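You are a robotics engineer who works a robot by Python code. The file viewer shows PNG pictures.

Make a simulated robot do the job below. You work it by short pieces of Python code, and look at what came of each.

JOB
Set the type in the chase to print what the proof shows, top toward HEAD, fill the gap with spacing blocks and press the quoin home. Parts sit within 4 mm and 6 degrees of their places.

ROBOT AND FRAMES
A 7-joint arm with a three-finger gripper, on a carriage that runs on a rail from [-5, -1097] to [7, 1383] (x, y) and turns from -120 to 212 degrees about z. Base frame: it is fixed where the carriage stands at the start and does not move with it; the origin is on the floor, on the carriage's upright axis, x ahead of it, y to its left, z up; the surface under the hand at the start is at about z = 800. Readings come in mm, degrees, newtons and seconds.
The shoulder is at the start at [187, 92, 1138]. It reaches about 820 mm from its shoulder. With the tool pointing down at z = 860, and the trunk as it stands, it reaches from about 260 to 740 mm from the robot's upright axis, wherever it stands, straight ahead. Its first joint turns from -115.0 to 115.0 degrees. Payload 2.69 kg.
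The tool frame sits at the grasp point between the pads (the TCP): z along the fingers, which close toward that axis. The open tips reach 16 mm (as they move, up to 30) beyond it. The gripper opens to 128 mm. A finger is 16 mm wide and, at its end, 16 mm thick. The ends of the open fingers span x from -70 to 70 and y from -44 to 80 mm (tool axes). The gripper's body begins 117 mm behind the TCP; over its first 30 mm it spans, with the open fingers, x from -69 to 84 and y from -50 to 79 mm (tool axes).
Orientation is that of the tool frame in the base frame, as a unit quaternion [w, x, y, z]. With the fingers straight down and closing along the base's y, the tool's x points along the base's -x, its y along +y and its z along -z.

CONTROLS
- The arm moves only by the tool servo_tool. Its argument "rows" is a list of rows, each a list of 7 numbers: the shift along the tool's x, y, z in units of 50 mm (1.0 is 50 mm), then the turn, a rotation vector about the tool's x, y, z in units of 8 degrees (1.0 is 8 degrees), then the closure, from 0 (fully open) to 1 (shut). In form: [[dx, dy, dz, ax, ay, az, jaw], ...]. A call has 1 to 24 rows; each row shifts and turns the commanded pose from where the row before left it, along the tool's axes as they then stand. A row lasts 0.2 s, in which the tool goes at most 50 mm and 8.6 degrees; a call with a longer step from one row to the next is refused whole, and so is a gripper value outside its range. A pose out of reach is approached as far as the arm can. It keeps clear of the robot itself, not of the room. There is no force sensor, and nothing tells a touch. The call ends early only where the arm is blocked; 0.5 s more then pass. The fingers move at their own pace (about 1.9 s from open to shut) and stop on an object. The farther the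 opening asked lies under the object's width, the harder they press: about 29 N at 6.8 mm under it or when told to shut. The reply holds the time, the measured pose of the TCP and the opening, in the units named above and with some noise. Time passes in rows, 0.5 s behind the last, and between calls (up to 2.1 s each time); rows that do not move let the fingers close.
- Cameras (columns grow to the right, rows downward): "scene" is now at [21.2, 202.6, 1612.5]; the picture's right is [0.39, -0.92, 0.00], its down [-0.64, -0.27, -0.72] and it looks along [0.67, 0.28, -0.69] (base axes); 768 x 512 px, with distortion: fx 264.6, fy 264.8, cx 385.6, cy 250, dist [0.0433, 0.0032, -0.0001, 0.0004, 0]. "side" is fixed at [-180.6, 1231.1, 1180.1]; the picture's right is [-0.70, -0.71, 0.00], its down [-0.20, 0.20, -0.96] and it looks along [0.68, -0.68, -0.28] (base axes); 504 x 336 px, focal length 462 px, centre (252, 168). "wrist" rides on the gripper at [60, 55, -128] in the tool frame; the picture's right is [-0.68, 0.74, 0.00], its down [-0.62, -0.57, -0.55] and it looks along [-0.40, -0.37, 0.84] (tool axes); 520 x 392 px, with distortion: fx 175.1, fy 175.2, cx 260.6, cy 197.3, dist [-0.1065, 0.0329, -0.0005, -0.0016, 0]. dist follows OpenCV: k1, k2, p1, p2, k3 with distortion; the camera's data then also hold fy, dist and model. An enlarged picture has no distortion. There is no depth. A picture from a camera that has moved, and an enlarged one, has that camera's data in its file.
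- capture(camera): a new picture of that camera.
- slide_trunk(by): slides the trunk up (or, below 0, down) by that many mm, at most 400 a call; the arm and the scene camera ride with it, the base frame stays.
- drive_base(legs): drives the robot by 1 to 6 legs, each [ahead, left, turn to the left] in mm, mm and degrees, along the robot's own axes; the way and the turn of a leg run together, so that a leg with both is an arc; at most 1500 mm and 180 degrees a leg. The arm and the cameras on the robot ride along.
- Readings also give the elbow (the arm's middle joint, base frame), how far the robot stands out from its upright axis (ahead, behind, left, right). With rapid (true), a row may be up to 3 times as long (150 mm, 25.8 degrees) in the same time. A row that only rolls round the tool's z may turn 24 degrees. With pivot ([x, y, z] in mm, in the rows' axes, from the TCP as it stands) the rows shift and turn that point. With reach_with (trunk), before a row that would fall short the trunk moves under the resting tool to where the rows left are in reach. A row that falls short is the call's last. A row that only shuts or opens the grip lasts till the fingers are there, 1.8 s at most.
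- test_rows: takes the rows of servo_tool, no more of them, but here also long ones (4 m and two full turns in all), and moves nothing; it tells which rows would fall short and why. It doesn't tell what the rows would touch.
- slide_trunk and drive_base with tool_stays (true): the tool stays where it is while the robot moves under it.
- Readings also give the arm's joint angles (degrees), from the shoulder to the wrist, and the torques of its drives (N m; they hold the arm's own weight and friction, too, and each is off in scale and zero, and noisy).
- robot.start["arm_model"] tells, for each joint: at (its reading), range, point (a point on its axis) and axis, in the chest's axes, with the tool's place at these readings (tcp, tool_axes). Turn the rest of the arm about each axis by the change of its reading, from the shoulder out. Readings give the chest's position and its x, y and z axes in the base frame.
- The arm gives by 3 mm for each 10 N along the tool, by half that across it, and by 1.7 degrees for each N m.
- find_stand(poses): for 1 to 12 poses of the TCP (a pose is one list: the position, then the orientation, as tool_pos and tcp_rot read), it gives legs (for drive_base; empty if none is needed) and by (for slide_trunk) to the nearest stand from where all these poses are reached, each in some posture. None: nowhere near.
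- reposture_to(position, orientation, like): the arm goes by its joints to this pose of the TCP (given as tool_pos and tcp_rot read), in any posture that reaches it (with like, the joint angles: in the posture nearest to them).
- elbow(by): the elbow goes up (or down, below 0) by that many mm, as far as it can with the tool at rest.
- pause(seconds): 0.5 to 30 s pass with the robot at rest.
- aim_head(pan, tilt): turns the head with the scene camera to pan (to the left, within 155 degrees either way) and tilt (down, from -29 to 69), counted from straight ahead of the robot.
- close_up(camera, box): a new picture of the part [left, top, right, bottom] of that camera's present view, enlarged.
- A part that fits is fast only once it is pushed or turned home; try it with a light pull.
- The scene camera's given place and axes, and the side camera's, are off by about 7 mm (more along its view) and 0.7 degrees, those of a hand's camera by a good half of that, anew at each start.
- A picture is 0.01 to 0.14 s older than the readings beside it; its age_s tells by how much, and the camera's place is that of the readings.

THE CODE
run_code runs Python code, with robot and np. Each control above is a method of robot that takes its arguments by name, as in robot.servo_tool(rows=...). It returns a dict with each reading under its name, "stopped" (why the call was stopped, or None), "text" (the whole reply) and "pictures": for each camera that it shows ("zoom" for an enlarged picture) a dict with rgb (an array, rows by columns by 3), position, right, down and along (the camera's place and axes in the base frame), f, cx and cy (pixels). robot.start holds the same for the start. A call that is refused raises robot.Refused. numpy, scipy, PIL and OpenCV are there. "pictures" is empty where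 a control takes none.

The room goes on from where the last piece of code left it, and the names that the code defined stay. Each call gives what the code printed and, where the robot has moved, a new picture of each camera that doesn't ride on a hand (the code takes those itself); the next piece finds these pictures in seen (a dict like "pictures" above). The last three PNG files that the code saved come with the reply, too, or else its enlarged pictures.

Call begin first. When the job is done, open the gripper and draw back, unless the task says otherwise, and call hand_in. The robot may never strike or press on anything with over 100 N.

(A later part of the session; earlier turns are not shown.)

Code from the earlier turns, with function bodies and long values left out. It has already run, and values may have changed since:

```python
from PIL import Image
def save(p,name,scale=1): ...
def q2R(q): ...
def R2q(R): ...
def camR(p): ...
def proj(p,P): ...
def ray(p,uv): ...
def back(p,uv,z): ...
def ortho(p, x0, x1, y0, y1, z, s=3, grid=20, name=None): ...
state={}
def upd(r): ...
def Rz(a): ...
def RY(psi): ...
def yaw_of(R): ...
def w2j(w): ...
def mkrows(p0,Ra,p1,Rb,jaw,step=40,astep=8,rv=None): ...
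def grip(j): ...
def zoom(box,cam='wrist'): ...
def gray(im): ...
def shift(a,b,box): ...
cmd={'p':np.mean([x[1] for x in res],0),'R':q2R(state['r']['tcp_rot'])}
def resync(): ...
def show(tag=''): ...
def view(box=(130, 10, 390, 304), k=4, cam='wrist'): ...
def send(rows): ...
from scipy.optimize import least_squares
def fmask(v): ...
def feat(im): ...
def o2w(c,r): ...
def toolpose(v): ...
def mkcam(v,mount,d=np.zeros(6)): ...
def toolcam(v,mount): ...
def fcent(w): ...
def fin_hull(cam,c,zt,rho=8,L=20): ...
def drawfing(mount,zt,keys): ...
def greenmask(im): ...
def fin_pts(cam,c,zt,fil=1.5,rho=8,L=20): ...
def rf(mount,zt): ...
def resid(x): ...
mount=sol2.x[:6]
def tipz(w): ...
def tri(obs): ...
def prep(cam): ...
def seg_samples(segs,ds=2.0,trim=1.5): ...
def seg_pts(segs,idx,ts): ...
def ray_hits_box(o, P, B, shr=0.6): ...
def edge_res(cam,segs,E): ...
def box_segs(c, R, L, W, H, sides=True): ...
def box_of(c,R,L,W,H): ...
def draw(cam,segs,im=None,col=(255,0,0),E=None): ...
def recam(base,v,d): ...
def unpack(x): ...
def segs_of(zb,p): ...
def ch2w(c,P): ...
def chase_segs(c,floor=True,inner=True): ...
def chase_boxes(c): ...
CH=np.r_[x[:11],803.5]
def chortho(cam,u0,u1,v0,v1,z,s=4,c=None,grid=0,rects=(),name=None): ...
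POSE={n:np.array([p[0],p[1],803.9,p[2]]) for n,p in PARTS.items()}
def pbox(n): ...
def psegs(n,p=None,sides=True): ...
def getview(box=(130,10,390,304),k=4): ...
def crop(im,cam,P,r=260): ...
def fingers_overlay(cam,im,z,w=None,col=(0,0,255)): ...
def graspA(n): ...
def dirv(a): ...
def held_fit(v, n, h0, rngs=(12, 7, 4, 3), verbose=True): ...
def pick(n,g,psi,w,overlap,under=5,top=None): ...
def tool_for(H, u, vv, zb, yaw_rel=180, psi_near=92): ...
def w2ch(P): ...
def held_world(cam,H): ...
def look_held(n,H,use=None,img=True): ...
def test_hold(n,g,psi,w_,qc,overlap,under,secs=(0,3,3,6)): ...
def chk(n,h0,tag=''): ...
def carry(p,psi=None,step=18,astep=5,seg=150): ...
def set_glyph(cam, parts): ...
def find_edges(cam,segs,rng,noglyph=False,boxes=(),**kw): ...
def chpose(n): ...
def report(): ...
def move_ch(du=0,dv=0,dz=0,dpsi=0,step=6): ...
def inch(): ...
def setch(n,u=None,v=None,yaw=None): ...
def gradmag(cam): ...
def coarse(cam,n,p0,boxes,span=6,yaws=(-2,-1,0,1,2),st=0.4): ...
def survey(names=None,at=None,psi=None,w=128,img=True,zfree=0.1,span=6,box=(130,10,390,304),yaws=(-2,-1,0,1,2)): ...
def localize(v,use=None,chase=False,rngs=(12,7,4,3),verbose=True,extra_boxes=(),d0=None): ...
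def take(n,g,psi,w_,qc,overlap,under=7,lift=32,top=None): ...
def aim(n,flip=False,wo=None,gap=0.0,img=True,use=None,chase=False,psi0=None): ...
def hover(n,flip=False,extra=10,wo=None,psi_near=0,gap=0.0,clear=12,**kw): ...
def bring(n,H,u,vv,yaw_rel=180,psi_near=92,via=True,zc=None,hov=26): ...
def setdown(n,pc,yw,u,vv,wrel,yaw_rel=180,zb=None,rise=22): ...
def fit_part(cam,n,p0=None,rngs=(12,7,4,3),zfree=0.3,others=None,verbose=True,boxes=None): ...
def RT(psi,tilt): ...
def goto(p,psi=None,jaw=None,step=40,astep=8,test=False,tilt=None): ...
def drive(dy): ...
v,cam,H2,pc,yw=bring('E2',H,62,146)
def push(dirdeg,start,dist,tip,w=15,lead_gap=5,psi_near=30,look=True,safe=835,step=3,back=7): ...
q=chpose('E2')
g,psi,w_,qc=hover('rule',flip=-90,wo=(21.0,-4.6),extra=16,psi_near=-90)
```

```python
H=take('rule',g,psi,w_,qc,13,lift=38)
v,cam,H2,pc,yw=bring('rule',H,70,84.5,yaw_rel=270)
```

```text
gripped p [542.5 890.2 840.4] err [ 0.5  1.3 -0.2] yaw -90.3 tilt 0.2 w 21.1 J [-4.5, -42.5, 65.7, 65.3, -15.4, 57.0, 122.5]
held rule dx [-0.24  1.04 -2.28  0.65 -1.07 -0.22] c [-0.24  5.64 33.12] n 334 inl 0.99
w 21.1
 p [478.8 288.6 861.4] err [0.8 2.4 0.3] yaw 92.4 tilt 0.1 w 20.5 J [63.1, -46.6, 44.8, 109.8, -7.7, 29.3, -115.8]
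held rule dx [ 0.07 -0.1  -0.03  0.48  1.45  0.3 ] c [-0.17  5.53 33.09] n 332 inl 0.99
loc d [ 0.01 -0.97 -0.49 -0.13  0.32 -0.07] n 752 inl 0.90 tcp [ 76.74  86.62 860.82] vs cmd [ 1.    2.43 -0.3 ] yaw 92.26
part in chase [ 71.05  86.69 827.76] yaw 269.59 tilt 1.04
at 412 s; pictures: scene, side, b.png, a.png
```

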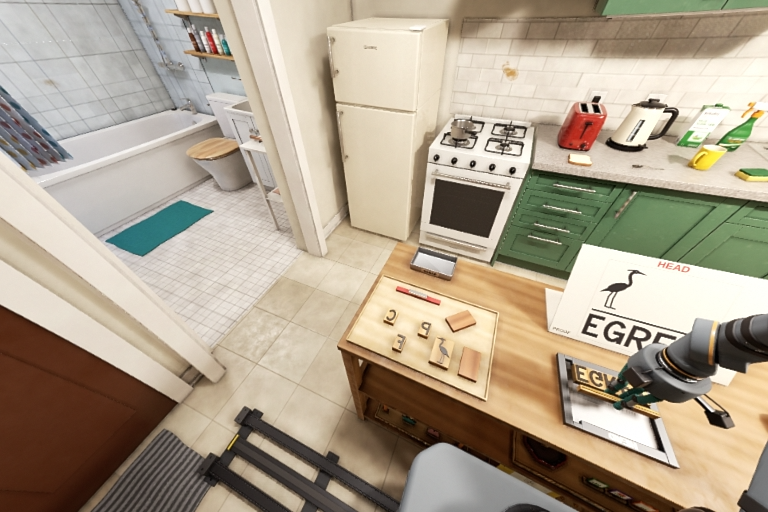

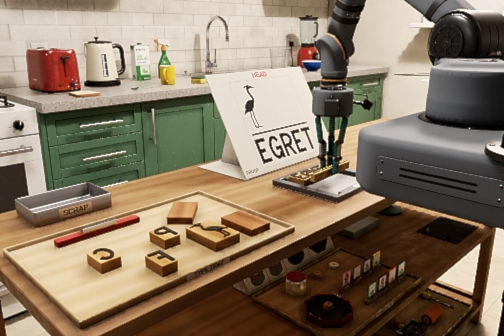

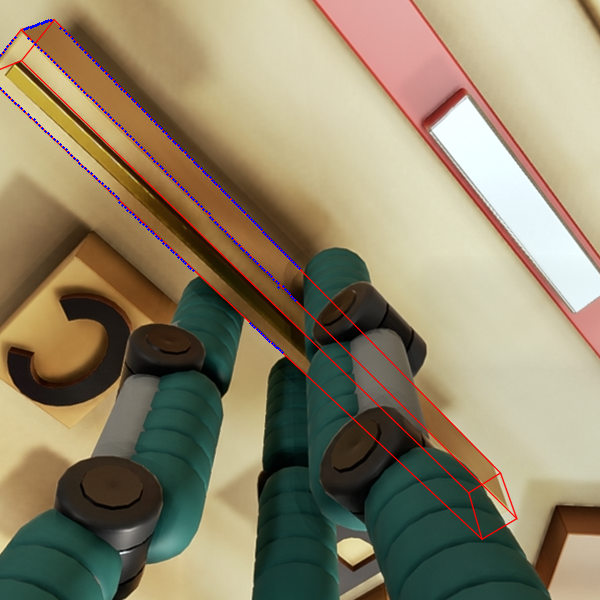

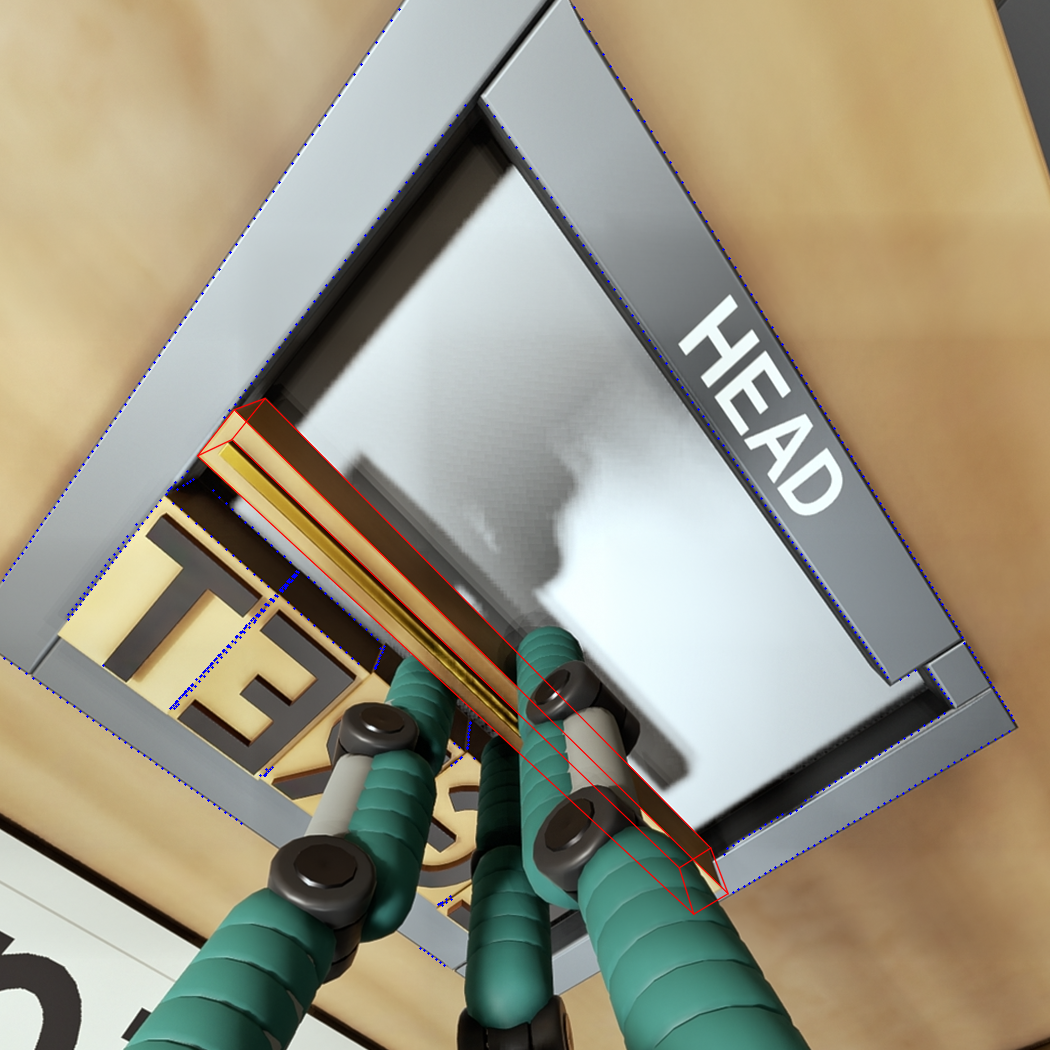

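```python
pc[2]-=1.0
setdown('rule',pc,yw,70.5,84.2,w_+8,yaw_rel=270,rise=26)
cam=survey(at=(75,75,900),psi=32.6,yaws=(-1,-.5,0,.5,1),span=3)
```

```text
set p [480.6 285.6 838.4] err [3.  1.9 1.3] yaw 92.9 tilt 0.0 w 20.5 J [63.2, -46.2, 48.9, 108.6, -6.7, 26.0, -116.2]
loc d [-0.89 -0.27 -0.11 -0.03  0.12 -0.15] n 559 inl 0.97 tcp [ 75.63  76.58 901.  ] vs cmd [0.55 1.6  1.  ] yaw 32.28
   rule u 71.78 v 82.08 z 802.13 yaw 270.20 n 445
   E1 u 124.04 v 48.09 z 801.97 yaw 179.78 n 200
   T u 124.36 v 16.79 z 801.98 yaw 179.86 n 139
   E2 u 123.47 v 148.47 z 802.02 yaw 180.17 n 182
   G u 122.41 v 114.73 z 802.03 yaw 179.80 n 257
   R u 122.92 v 79.82 z 802.00 yaw 180.42 n 263
at 421 s; pictures: scene, side, a.png
```

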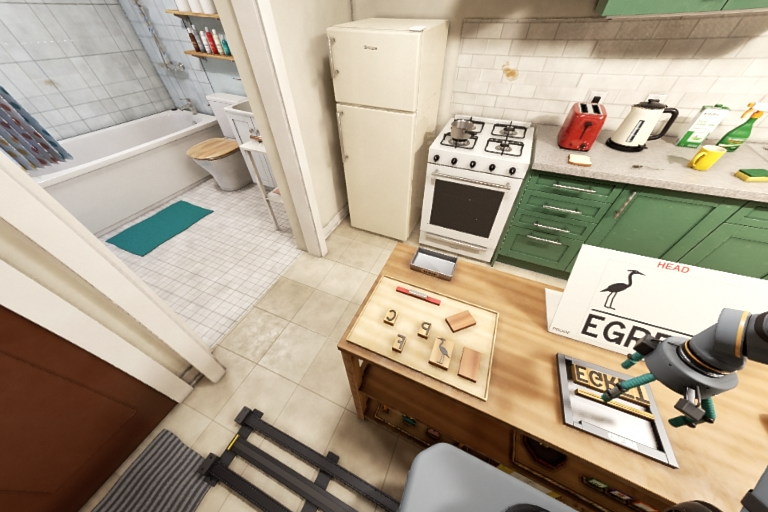

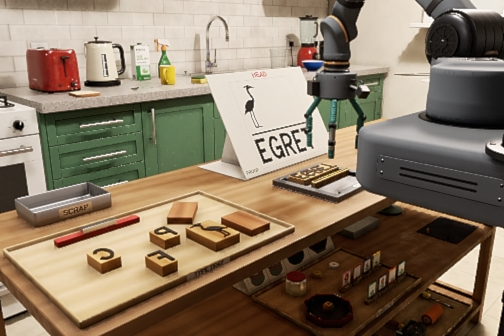

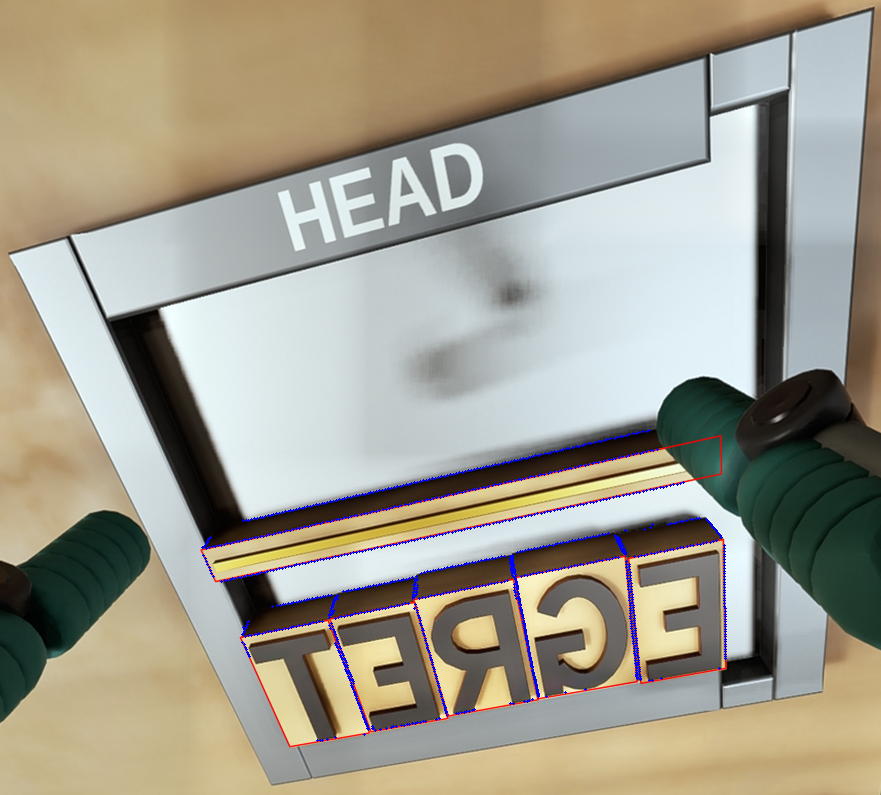

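```python
push(0,(65.9,82),24.3,805.3,w=30,lead_gap=4,psi_near=92,step=2)
setch('rule',u=96)
for n in ['T','E1','R','G','E2']: setch(n,u=126.8,yaw=180)
cam=survey(at=(85,85,900),psi=32.6,yaws=(-1,-.5,0,.5,1),span=3)
```

```text
tool off [ 1.05  1.06 -0.32] dpsi -0.19 psi 92.6
pushed, read [ 70.59  81.73 836.8 ] want [70.7 82.   0. ] [-0.4, -0.1, -20.61, -3.14, -0.08, -0.19, -0.01]
loc d [-1.37  0.33  0.14 -0.02  0.05 -0.2 ] n 539 inl 0.98 tcp [ 84.11  86.1  900.87] vs cmd [-0.94  1.06  0.87] yaw 32.33
   rule u 94.43 v 82.65 z 802.09 yaw 270.16 n 494
   E1 u 125.02 v 48.26 z 802.02 yaw 179.74 n 146
   T u 126.05 v 16.98 z 801.99 yaw 179.91 n 98
   E2 u 124.79 v 148.42 z 802.03 yaw 180.30 n 141
   G u 125.73 v 114.76 z 801.96 yaw 180.06 n 144
   R u 125.80 v 77.46 z 802.00 yaw 179.96 n 191
at 436 s; pictures: scene, side, a.png
```

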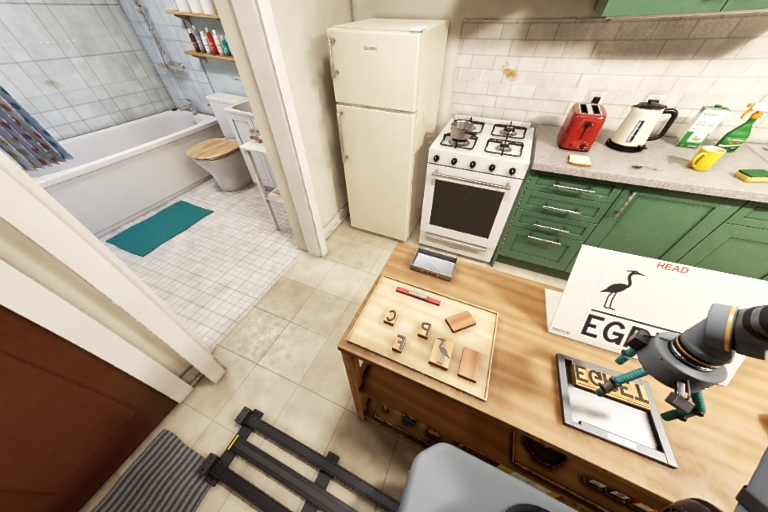

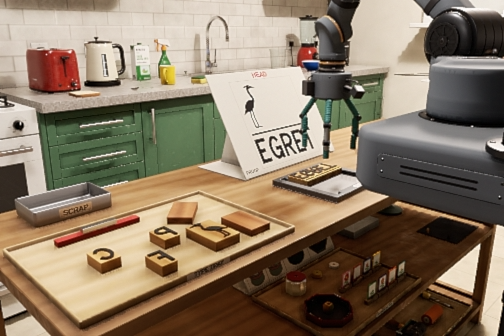

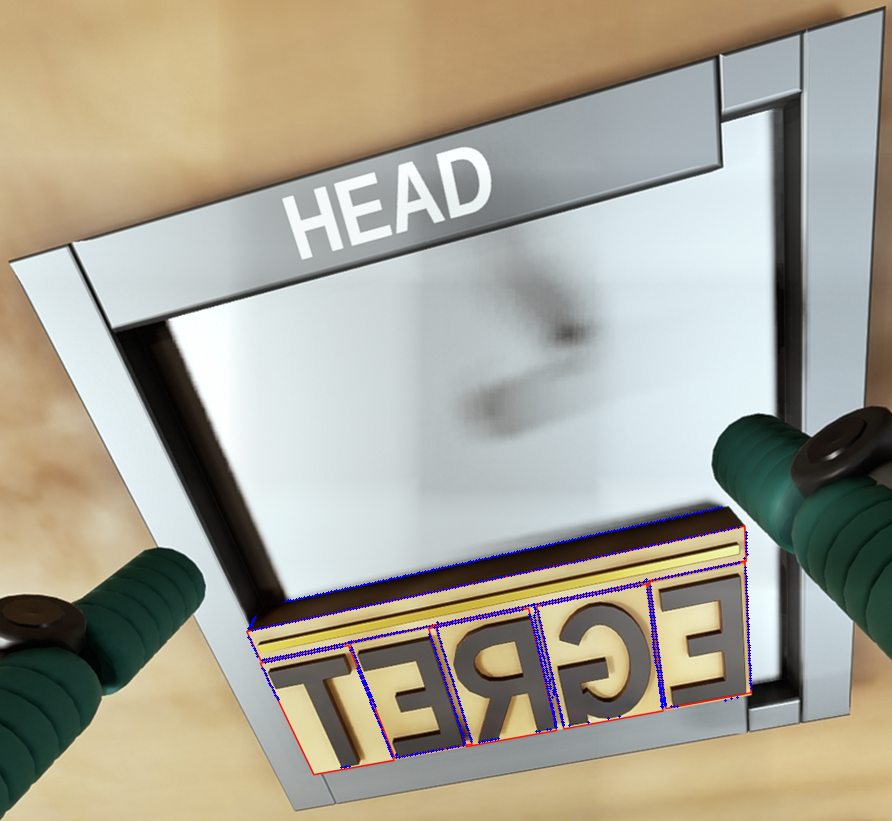

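```python
setch('R',v=79.9)
cam=survey(at=(92,30,890),psi=-87.4,yaws=(-1,-.5,0,.5,1),span=1.6,img=False); print(w2ch(cam['position']))
chortho(cam,75,175,-20,200,821.4,s=6,grid=10,name='a.png');
```

```text
loc d [ 1.16  0.01  0.01  0.1  -0.11 -0.19] n 538 inl 0.91 tcp [ 92.73  31.7  892.07] vs cmd [0.66 1.73 2.07] yaw -87.51
   rule u 95.81 v 82.76 z 802.17 yaw 270.16 n 335
   E1 u 127.17 v 48.38 z 802.02 yaw 180.21 n 207
   T u 127.29 v 16.98 z 801.95 yaw 180.14 n 211
   E2 u 126.80 v 147.72 z 801.96 yaw 180.30 n 203
   G u 126.96 v 115.05 z 802.23 yaw 180.20 n 282
   R u 127.06 v 80.20 z 802.15 yaw 180.01 n 231
[ 153.84   89.43 1018.66]
at 440 s; pictures: scene, side, a.png
```

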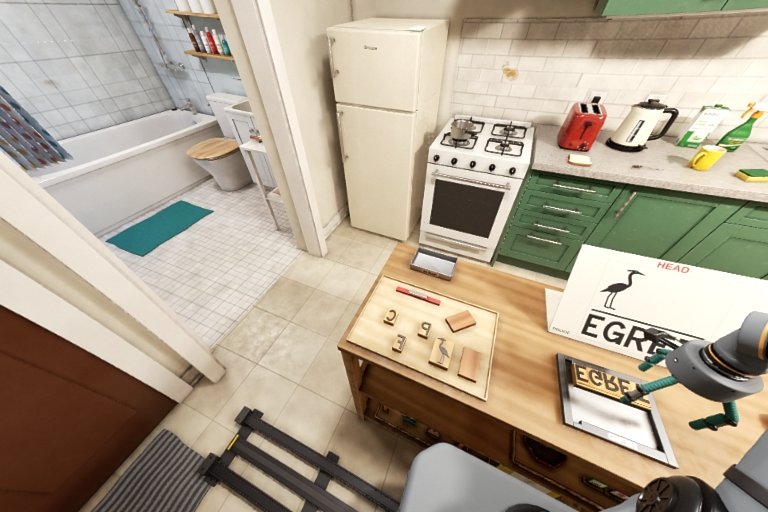

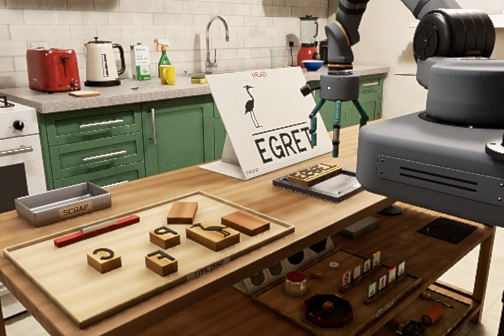

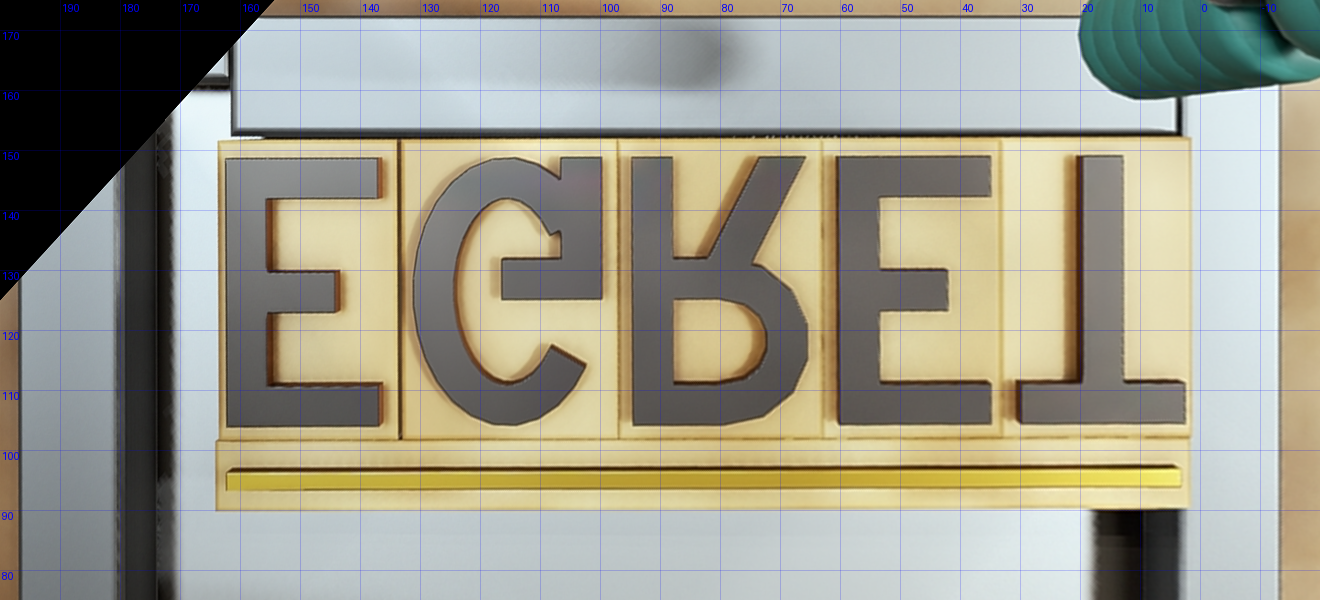

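```python
VV=[]
for at,psi in [((80,85,900),-87.4),((90,70,895),2.6),((85,95,895),92.6),((70,80,900),-150),((80,100,880),45)]:
    goto(ch2w(CH,at),psi); VV.append(getview())
LET=['T','E1','R','G','E2']
def form_segs(y,c):
    u0,u1,v0,v1,zt,ur=y
    s=[[(u0,v0,zt),(u0,v1,zt)],[(u1,v0,zt),(u1,v1,zt)],[(u0,v0,zt),(u1,v0,zt)],[(u0,v1,zt),(u1,v1,zt)],[(ur,v0,zt),(ur,v1,zt)]]
    return ch2w(c,np.array(s))
nq=len(VV); x=np.r_[CH[:11],[90,152,1.3,163.6,821.4,102],np.zeros(6*nq)]
for k,v in enumerate(VV): x[17+6*k:23+6*k]=localize(v,use=[],chase=True)['d']
bx=[pbox(n) for n in inch()]+chase_boxes(CH)
for rng in [4,3,2.5]:
    c=np.r_[x[:11],802]; D=x[17:].reshape(nq,6); cams=[recam(v['base'],v,D[k]) for k,v in enumerate(VV)]
    E1_=[find_edges(cm,chase_segs(c,False),rng,boxes=bx,ds=1.5) for cm in cams]; E2_=[find_edges(cm,form_segs(x[11:17],c),rng,noglyph=True,boxes=bx,ds=1) for cm in cams]
    def f(x):
        c=np.r_[x[:11],802]; D=x[17:].reshape(nq,6); r=[]
        for k in range(nq):
            cm=mkcam(VV[k],mount,D[k]); r+=[edge_res(cm,chase_segs(c,False),E1_[k]),edge_res(cm,form_segs(x[11:17],c),E2_[k])]
        r=np.concatenate(r); return np.r_[np.sign(r)*np.sqrt(np.log1p(r**2)),(D/[1,1,1,.3,.3,.6]*3).ravel()]
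    s=least_squares(f,x,x_scale='jac',max_nfev=15); x=s.x; print(rng,len(s.fun),np.median(np.abs(s.fun)))
print(CH); print(x[:11]); print(x[11:17]); print(x[17:].reshape(nq,6))
c=np.r_[x[:11],802]; D=x[17:].reshape(nq,6); cams=[recam(v['base'],v,D[k]) for k,v in enumerate(VV)]
Image.fromarray(np.vstack([np.hstack([chortho(cm,78,118,140,195,x[15],s=7,c=c,grid=10) for cm in cams]),np.hstack([chortho(cm,-25,15,140,195,x[10],s=7,c=c,grid=10) for cm in cams]),np.hstack([chortho(cm,-25,15,-20,35,x[10],s=7,c=c,grid=10) for cm in cams])])).save('a.png')
```

```text
loc d [ 0.33 -0.07  1.16  0.08 -0.1  -0.29] n 599 inl 0.96 tcp [ 79.34  86.79 902.68] vs cmd [-0.74  1.75  2.68] yaw -87.43
loc d [-0.7   0.32 -0.11  0.11  0.31 -0.38] n 515 inl 0.96 tcp [ 90.34  71.75 896.06] vs cmd [0.26 1.76 1.06] yaw 2.65
loc d [-0.17 -0.52 -0.29 -0.05  0.18 -0.41] n 536 inl 0.97 tcp [ 85.8   96.88 896.27] vs cmd [0.72 1.91 1.27] yaw 92.38
loc d [ 1.49  0.01  0.23 -0.01 -0.04  0.11] n 662 inl 0.94 tcp [ 70.72  82.21 903.44] vs cmd [0.62 2.24 3.44] yaw -150.09
loc d [-1.45  0.02  0.36 -0.04  0.09 -0.37] n 548 inl 0.98 tcp [ 78.75 101.6  882.42] vs cmd [-1.32  1.54  2.42] yaw 44.70
4 5899 0.2896380620056742
3 5670 0.2770677308902764
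2.5 5677 0.2746321327093236
[406.29 198.64   2.61 152.07 163.15  19.32   9.46  20.46  16.8   17.22 814.16 802.  ]
[407.8  199.74   2.91 150.07 161.42  18.51   9.11  19.99  16.28  16.93 817.1 ]
[ 88.46 149.79   0.74 161.47 822.67 100.65]
[[-0.27 -0.33  0.73 -0.06  0.01 -0.01]
 [-0.22 -0.11 -0.35  0.16  0.16 -0.13]
 [ 0.16 -0.03 -0.69  0.23 -0.02 -0.12]
 [ 0.57  0.62 -0.17  0.03  0.02  0.39]
 [-0.23 -0.14  0.48  0.06  0.08 -0.1 ]]
at 459 s; pictures: scene, side, a.png
```

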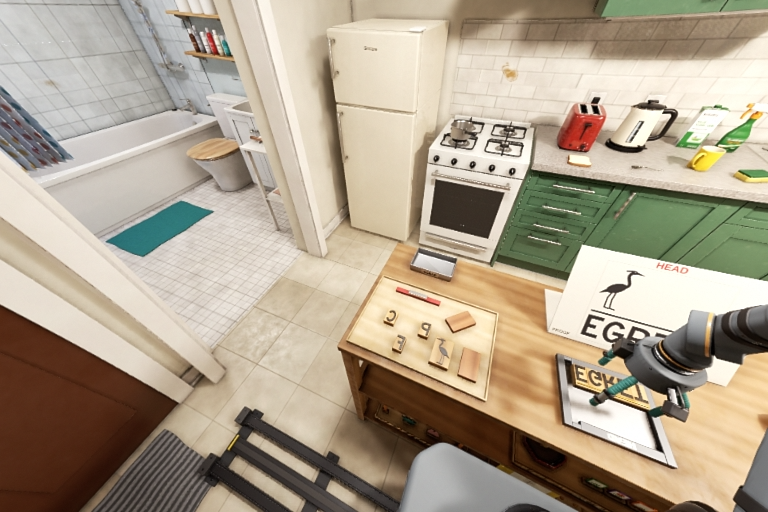

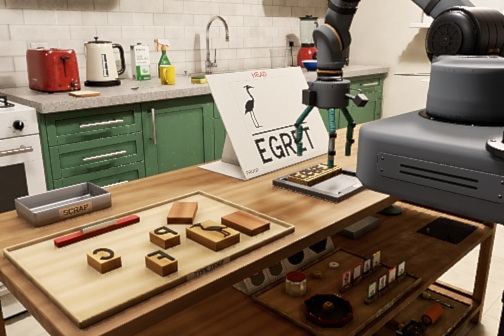

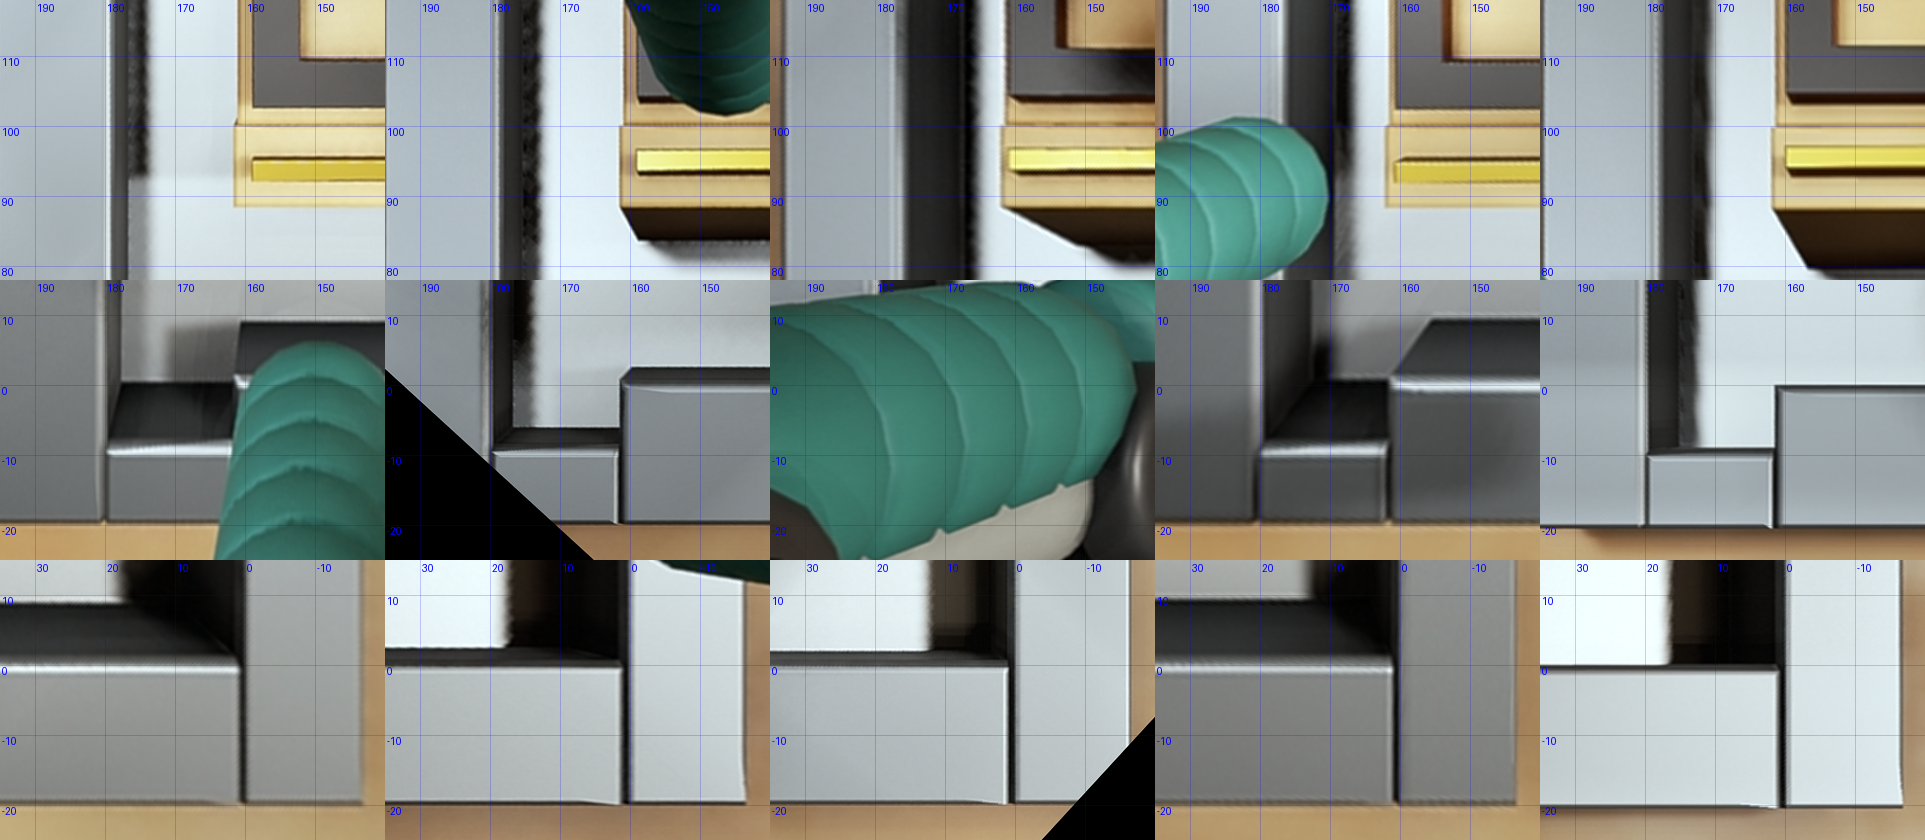

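```python
def f(x):
    c=np.r_[x[:11],802]; D=x[17:].reshape(nq,6); r=[]
    for k in range(nq):
        cm=mkcam(VV[k],mount,D[k]); r+=[edge_res(cm,chase_segs(c,False),E1_[k]),edge_res(cm,form_segs(x[11:17],c),E2_[k])]
    r=np.concatenate(r); return np.r_[np.sign(r)*np.sqrt(np.log1p(r**2)),(D/[1,1,1,.3,.3,.6]*2).ravel(),(x[14]-x[13]-161.9)/0.01]
s=least_squares(f,x,x_scale='jac',max_nfev=25); x=s.x
print(x[:11]); print(x[11:17]); print(x[17:].reshape(nq,6))
CHold=CH.copy(); CH=np.r_[x[:11],x[15]-19.4]; FORM=x[11:17].copy(); print(CH)
vs=FORM[2]+np.array([15.9,46.9,78.9,113.9,147.1])
for n,vv in zip(LET,vs): POSE[n]=np.r_[ch2w(CH,[FORM[1]-24.8,vv,CH[11]]),CH[2]+180]
POSE['rule']=np.r_[ch2w(CH,[FORM[0]+5.7,FORM[2]+81.2,CH[11]]),CH[2]+270]
for v in VV: localize(v,use=inch(),chase=True)
D=x[17:].reshape(nq,6); cams=[recam(v['base'],v,D[k]) for k,v in enumerate(VV)]
print([w2ch(c['position']) for c in cams])
Image.fromarray(np.hstack([chortho(cams[4],-12,12,120,190,CH[10]-0.5,s=12,grid=5),chortho(cams[1],-12,12,120,190,CH[10]-0.5,s=12,grid=5)])).save('a.png')
```

```text
[407.32 199.06   2.89 151.15 162.58  18.65   9.18  20.13  16.39  17.06 815.62]
[ 89.09 150.87   0.74 162.64 821.24 101.38]
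[[ 0.2   0.04  0.78 -0.05  0.   -0.02]
 [-0.48  0.11 -0.36  0.18  0.17 -0.15]
 [-0.12 -0.47 -0.7   0.25 -0.02 -0.13]
 [ 1.15  0.41 -0.11  0.01  0.02  0.38]
 [-0.75 -0.08  0.39  0.06  0.08 -0.11]]
[407.32 199.06   2.89 151.15 162.58  18.65   9.18  20.13  16.39  17.06 815.62 801.84]
loc d [ 0.2   0.23  0.7  -0.12  0.02  0.02] n 1149 inl 0.88 tcp [ 78.62  86.32 902.22] vs cmd [-0.87  2.05  2.22] yaw -87.11
loc d [-0.52  0.72 -0.38 -0.09  0.2  -0.19] n 1109 inl 0.89 tcp [ 89.85  71.32 895.79] vs cmd [0.44 2.16 0.79] yaw 2.84
loc d [-0.16 -0.25 -0.72  0.16 -0.   -0.1 ] n 1143 inl 0.93 tcp [ 85.26  96.35 895.84] vs cmd [0.72 2.18 0.84] yaw 92.69
loc d [ 1.07  0.51 -0.08 -0.02 -0.    0.37] n 1373 inl 0.97 tcp [ 69.69  82.02 903.13] vs cmd [0.2  2.75 3.13] yaw -149.83
loc d [-0.75  0.11  0.33 -0.    0.09 -0.1 ] n 1107 inl 0.94 tcp [ 78.92 100.88 882.39] vs cmd [-0.62  1.63  2.39] yaw 44.98
[array([ 139.66,  144.7 , 1028.53]), array([  32.68,  131.66, 1022.72]), array([  23.73,   38.04, 1022.06]), array([ 148.42,   54.93, 1030.3 ]), array([  -5.19,  107.4 , 1008.84])]
at 459 s; pictures: a.png
```

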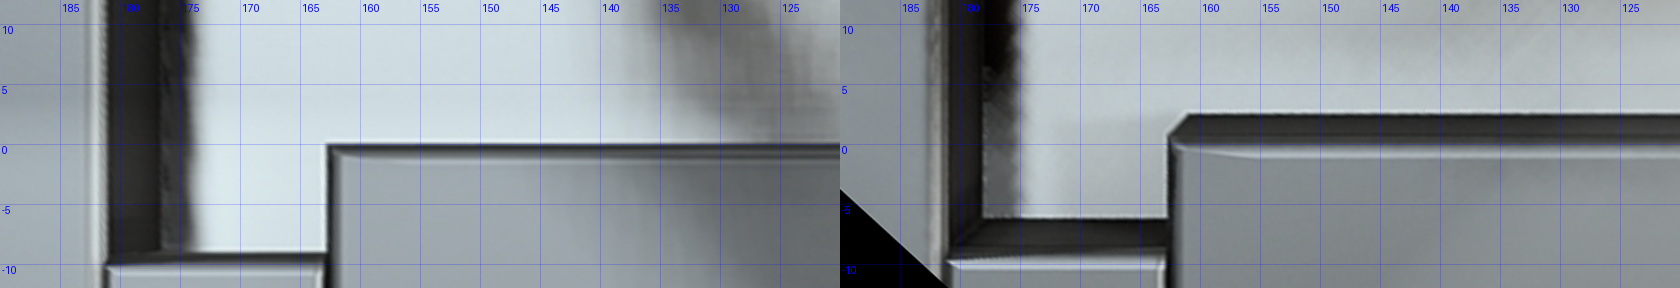

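```python
goto([500,560,900],-60,step=30)
g,psi,w_,qc=hover('bird',psi_near=-90); print(w_)
```

```text
loc d [-0.08 -0.73  0.45 -0.05 -0.08 -0.12] n 762 inl 0.96 tcp [ 56.07 525.8  865.42] vs cmd [-0.28  1.14  1.36] yaw -90.31
bird fit [427.88 725.92 803.93  -0.3 ] n 348 inl 0.98
corr [ 0.38 -1.15] dpsi 0.01 dz -1.36
69.4478398400646
at 465 s; pictures: scene, side, a.png
```

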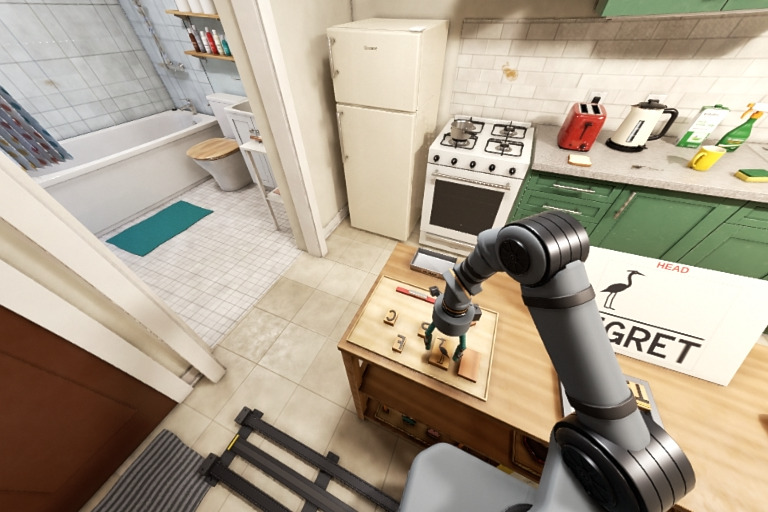

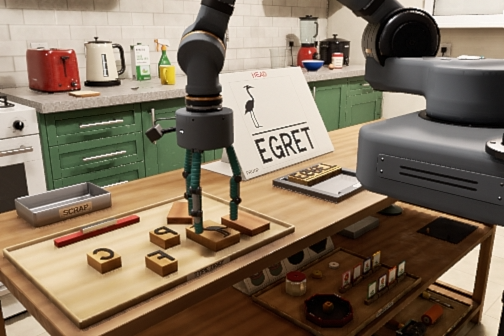

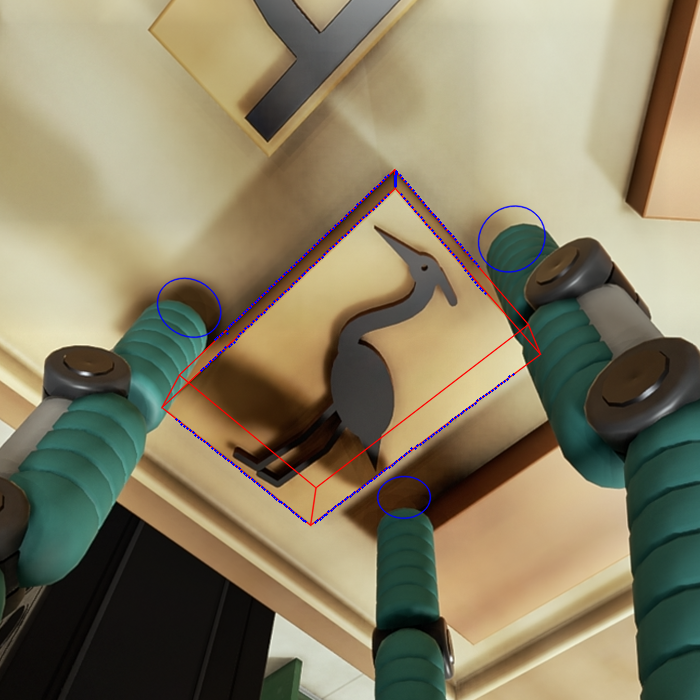

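```python
H=take('bird',g,psi,w_,qc,9.5,lift=34)
v,cam,H2,pc,yw=bring('bird',H,43,135.5,hov=28)
```

```text
gripped p [437.2 725.5 843.5] err [-0.2  0.8  2.3] yaw -90.2 tilt 0.1 w 67.6 J [16.7, -63.7, 45.7, 117.9, -5.2, 19.1, 133.0]
held bird dx [ 0.38  0.23 -0.69 -0.13  0.16 -0.49] c [ 0.38 -9.05 37.97] n 356 inl 0.93
w 67.6
 p [433.6 335.6 870.1] err [-0.8 -1.   2.3] yaw 92.4 tilt 0.2 w 67.6 J [63.6, -53.4, 38.1, 125.4, -4.9, 18.9, -107.0]
held bird dx [-0.03 -0.24  0.    0.05 -0.68  0.13] c [ 0.35 -9.29 37.98] n 309 inl 0.99
loc d [ 0.42  0.32 -0.02  0.11  0.04  0.27] n 645 inl 0.92 tcp [ 33.5  135.58 869.25] vs cmd [-0.43 -0.4   1.44] yaw 92.66
part in chase [ 42.88 135.19 831.3 ] yaw 180.13 tilt 0.52
at 486 s; pictures: scene, side, b.png, a.png
```

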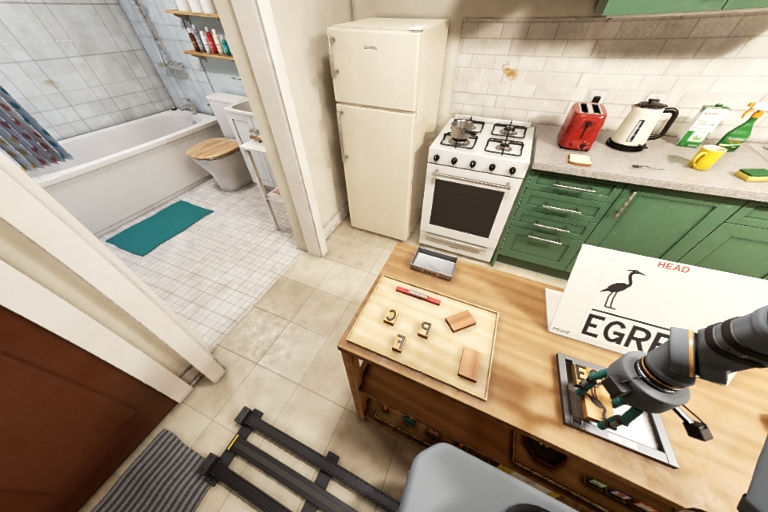

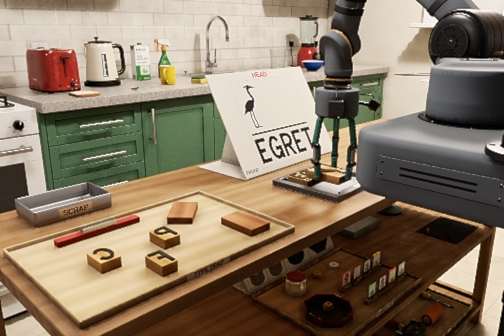

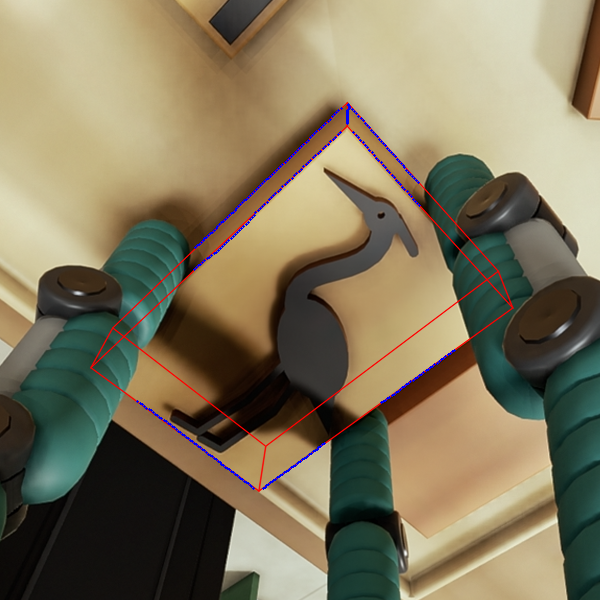

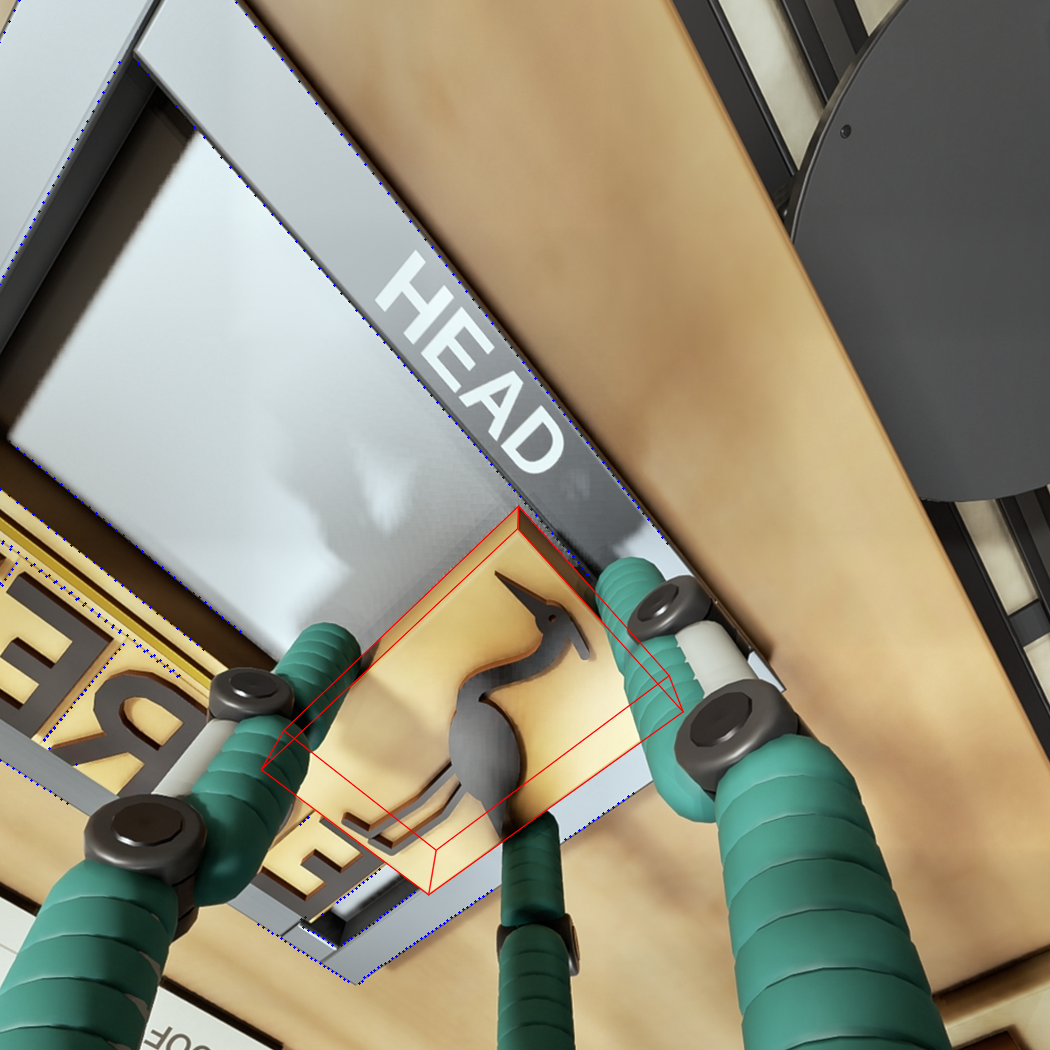

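```python
H=H2
move_ch(42.3-pc[0],0,818.4-pc[2],step=3)
v,cam,H2,pc,yw=look_held('bird',H,img=False)
move_ch(45.6-pc[0],135.5-pc[1],818.2-pc[2],180-yw,step=1)
v,cam,H2,pc,yw=look_held('bird',H); print(state['r']['joint torques'])
```

```text
held bird dx [-0.03 -0.08  0.01  0.22  0.1   0.  ] c [ 0.31 -9.36 37.99] n 276 inl 0.98
loc d [-1.34 -0.39  0.12  0.08  0.07  0.23] n 633 inl 0.88 tcp [ 32.74 136.22 855.9 ] vs cmd [-0.65  0.23  0.98] yaw 92.66
part in chase [ 42.17 135.87 817.92] yaw 180.13 tilt 0.48
STOPPED None cmd [435.6 336.4 855.1] meas [435.5 338.1 856.3]
t: 490.0
tool_pos: [435.5, 338.1, 856.3]
tcp_rot: [0.003, 0.986, -0.165, 0.001]
gripper_width: 67.6
joint angles: [76.7, -70.1, 44.9, 116.1, -6.8, 21.8, -171.6]
joint torques: [-0.14, 0.08, -20.21, -2.47, 0.09, 0.17, -0.07]
elbow: [326.4, 353.4, 1347.2]
out of reach, approached as far as the arm can: row 9 (row 9: joint 7 at its end (1 is at the shoulder); short by 0.0 mm and 4.0 degrees)
joints allow a turn about the tool's z of: [340.0, 0.0]
trunk travel left (down, up): [-777.0, 213.0]
robot x, y, heading: [0.3, 528.7, 0.1]
stands out: [495.0, 219.0, 1065.0, 1837.0]
chest position: [3.8, 529.1, 1166.3]
chest axes: [[1.0, 0.0032, -0.0004], [-0.0032, 1.0, -0.0001], [0.0004, 0.0001, 1.0]]
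head pan, tilt: [22.6, 43.9]
Traceback (most recent call last):
  File "code64", line 5, in <module>
    move_ch(45.6-pc[0],135.5-pc[1],818.2-pc[2],180-yw,step=1)
    ~~~~~~~^^^^^^^^^^^^^^^^^^^^^^^^^^^^^^^^^^^^^^^^^^^^^^^^^^
  File "code33", line 27, in move_ch
    def move_ch(du=0,dv=0,dz=0,dpsi=0,step=6): return goto(cmd['p']+Rz(CH[2])@np.array([du,dv,dz],float),cmd['psi']+dpsi,step=step)
                                                      ~~~~^^^^^^^^^^^^^^^^^^^^^^^^^^^^^^^^^^^^^^^^^^^^^^^^^^^^^^^^^^^^^^^^^^^^^^^^^
  File "code43", line 17, in goto
    r=send(rows); cmd['psi']=psi; cmd['tilt']=t1
  File "code14", line 12, in send
    raise RuntimeError('move ended early')
RuntimeError: move ended early
at 490 s; pictures: scene, side, 1394_zoom.png, 1395_zoom.png, 1396_zoom.png
```

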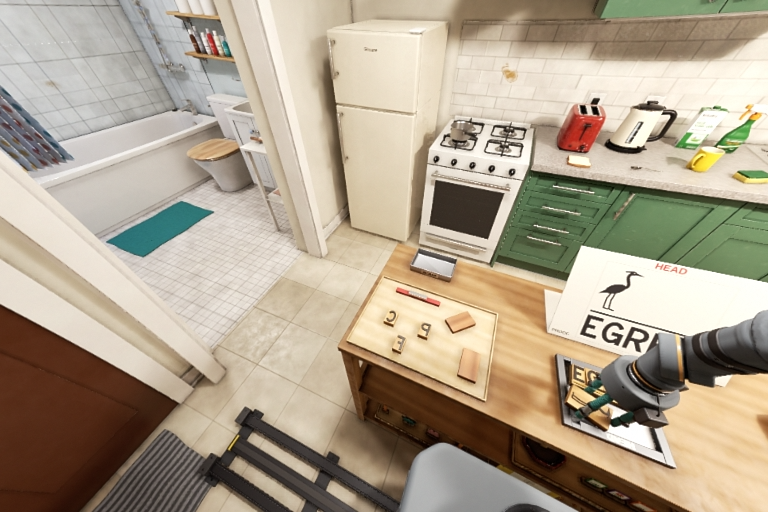

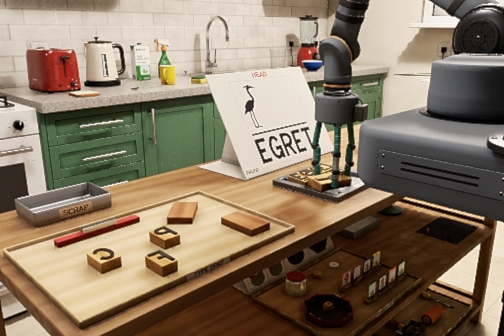

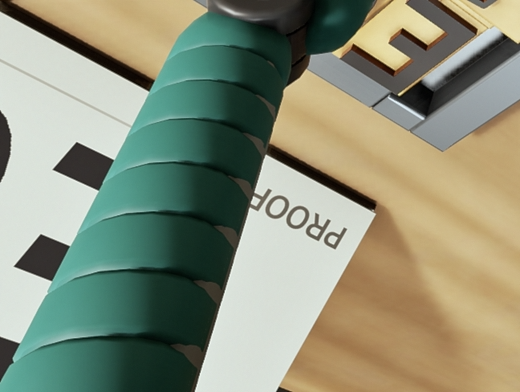

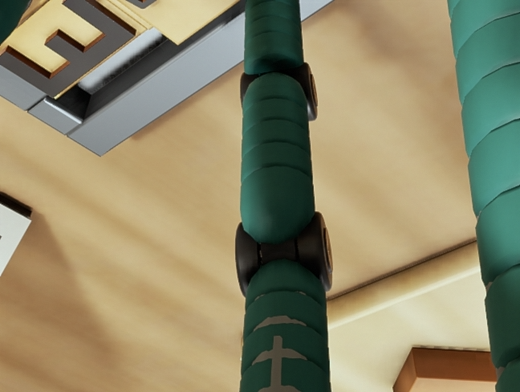

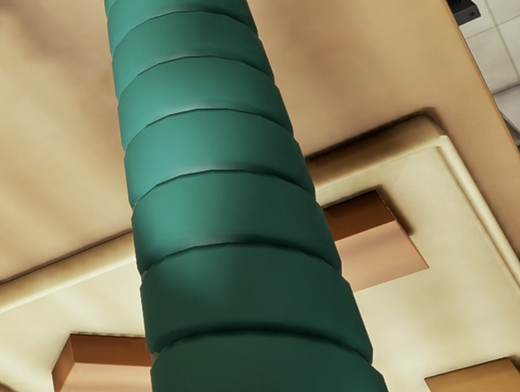

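```python
print(cmd['psi'],yaw_of(cmd['R']))
cmd['psi']=yaw_of(cmd['R'])
def move_ch(du=0,dv=0,dz=0,dpsi=0,step=6):
    dpsi=(dpsi+180)%360-180; assert abs(dpsi)<6,dpsi
    return goto(cmd['p']+Rz(CH[2])@np.array([du,dv,dz],float),cmd['psi']+dpsi,step=step)
v=getview(); Image.fromarray(v['rgb'][100:1150,50:1200]).save('a.png')
save(zoom([265,155,365,215],'side'),'b.png',2)
save(zoom([540,340,690,475],'scene'),'c.png')
```

```text
160.99997880874807 160.99997880874807
at 490 s; pictures: a.png, b.png, c.png
```

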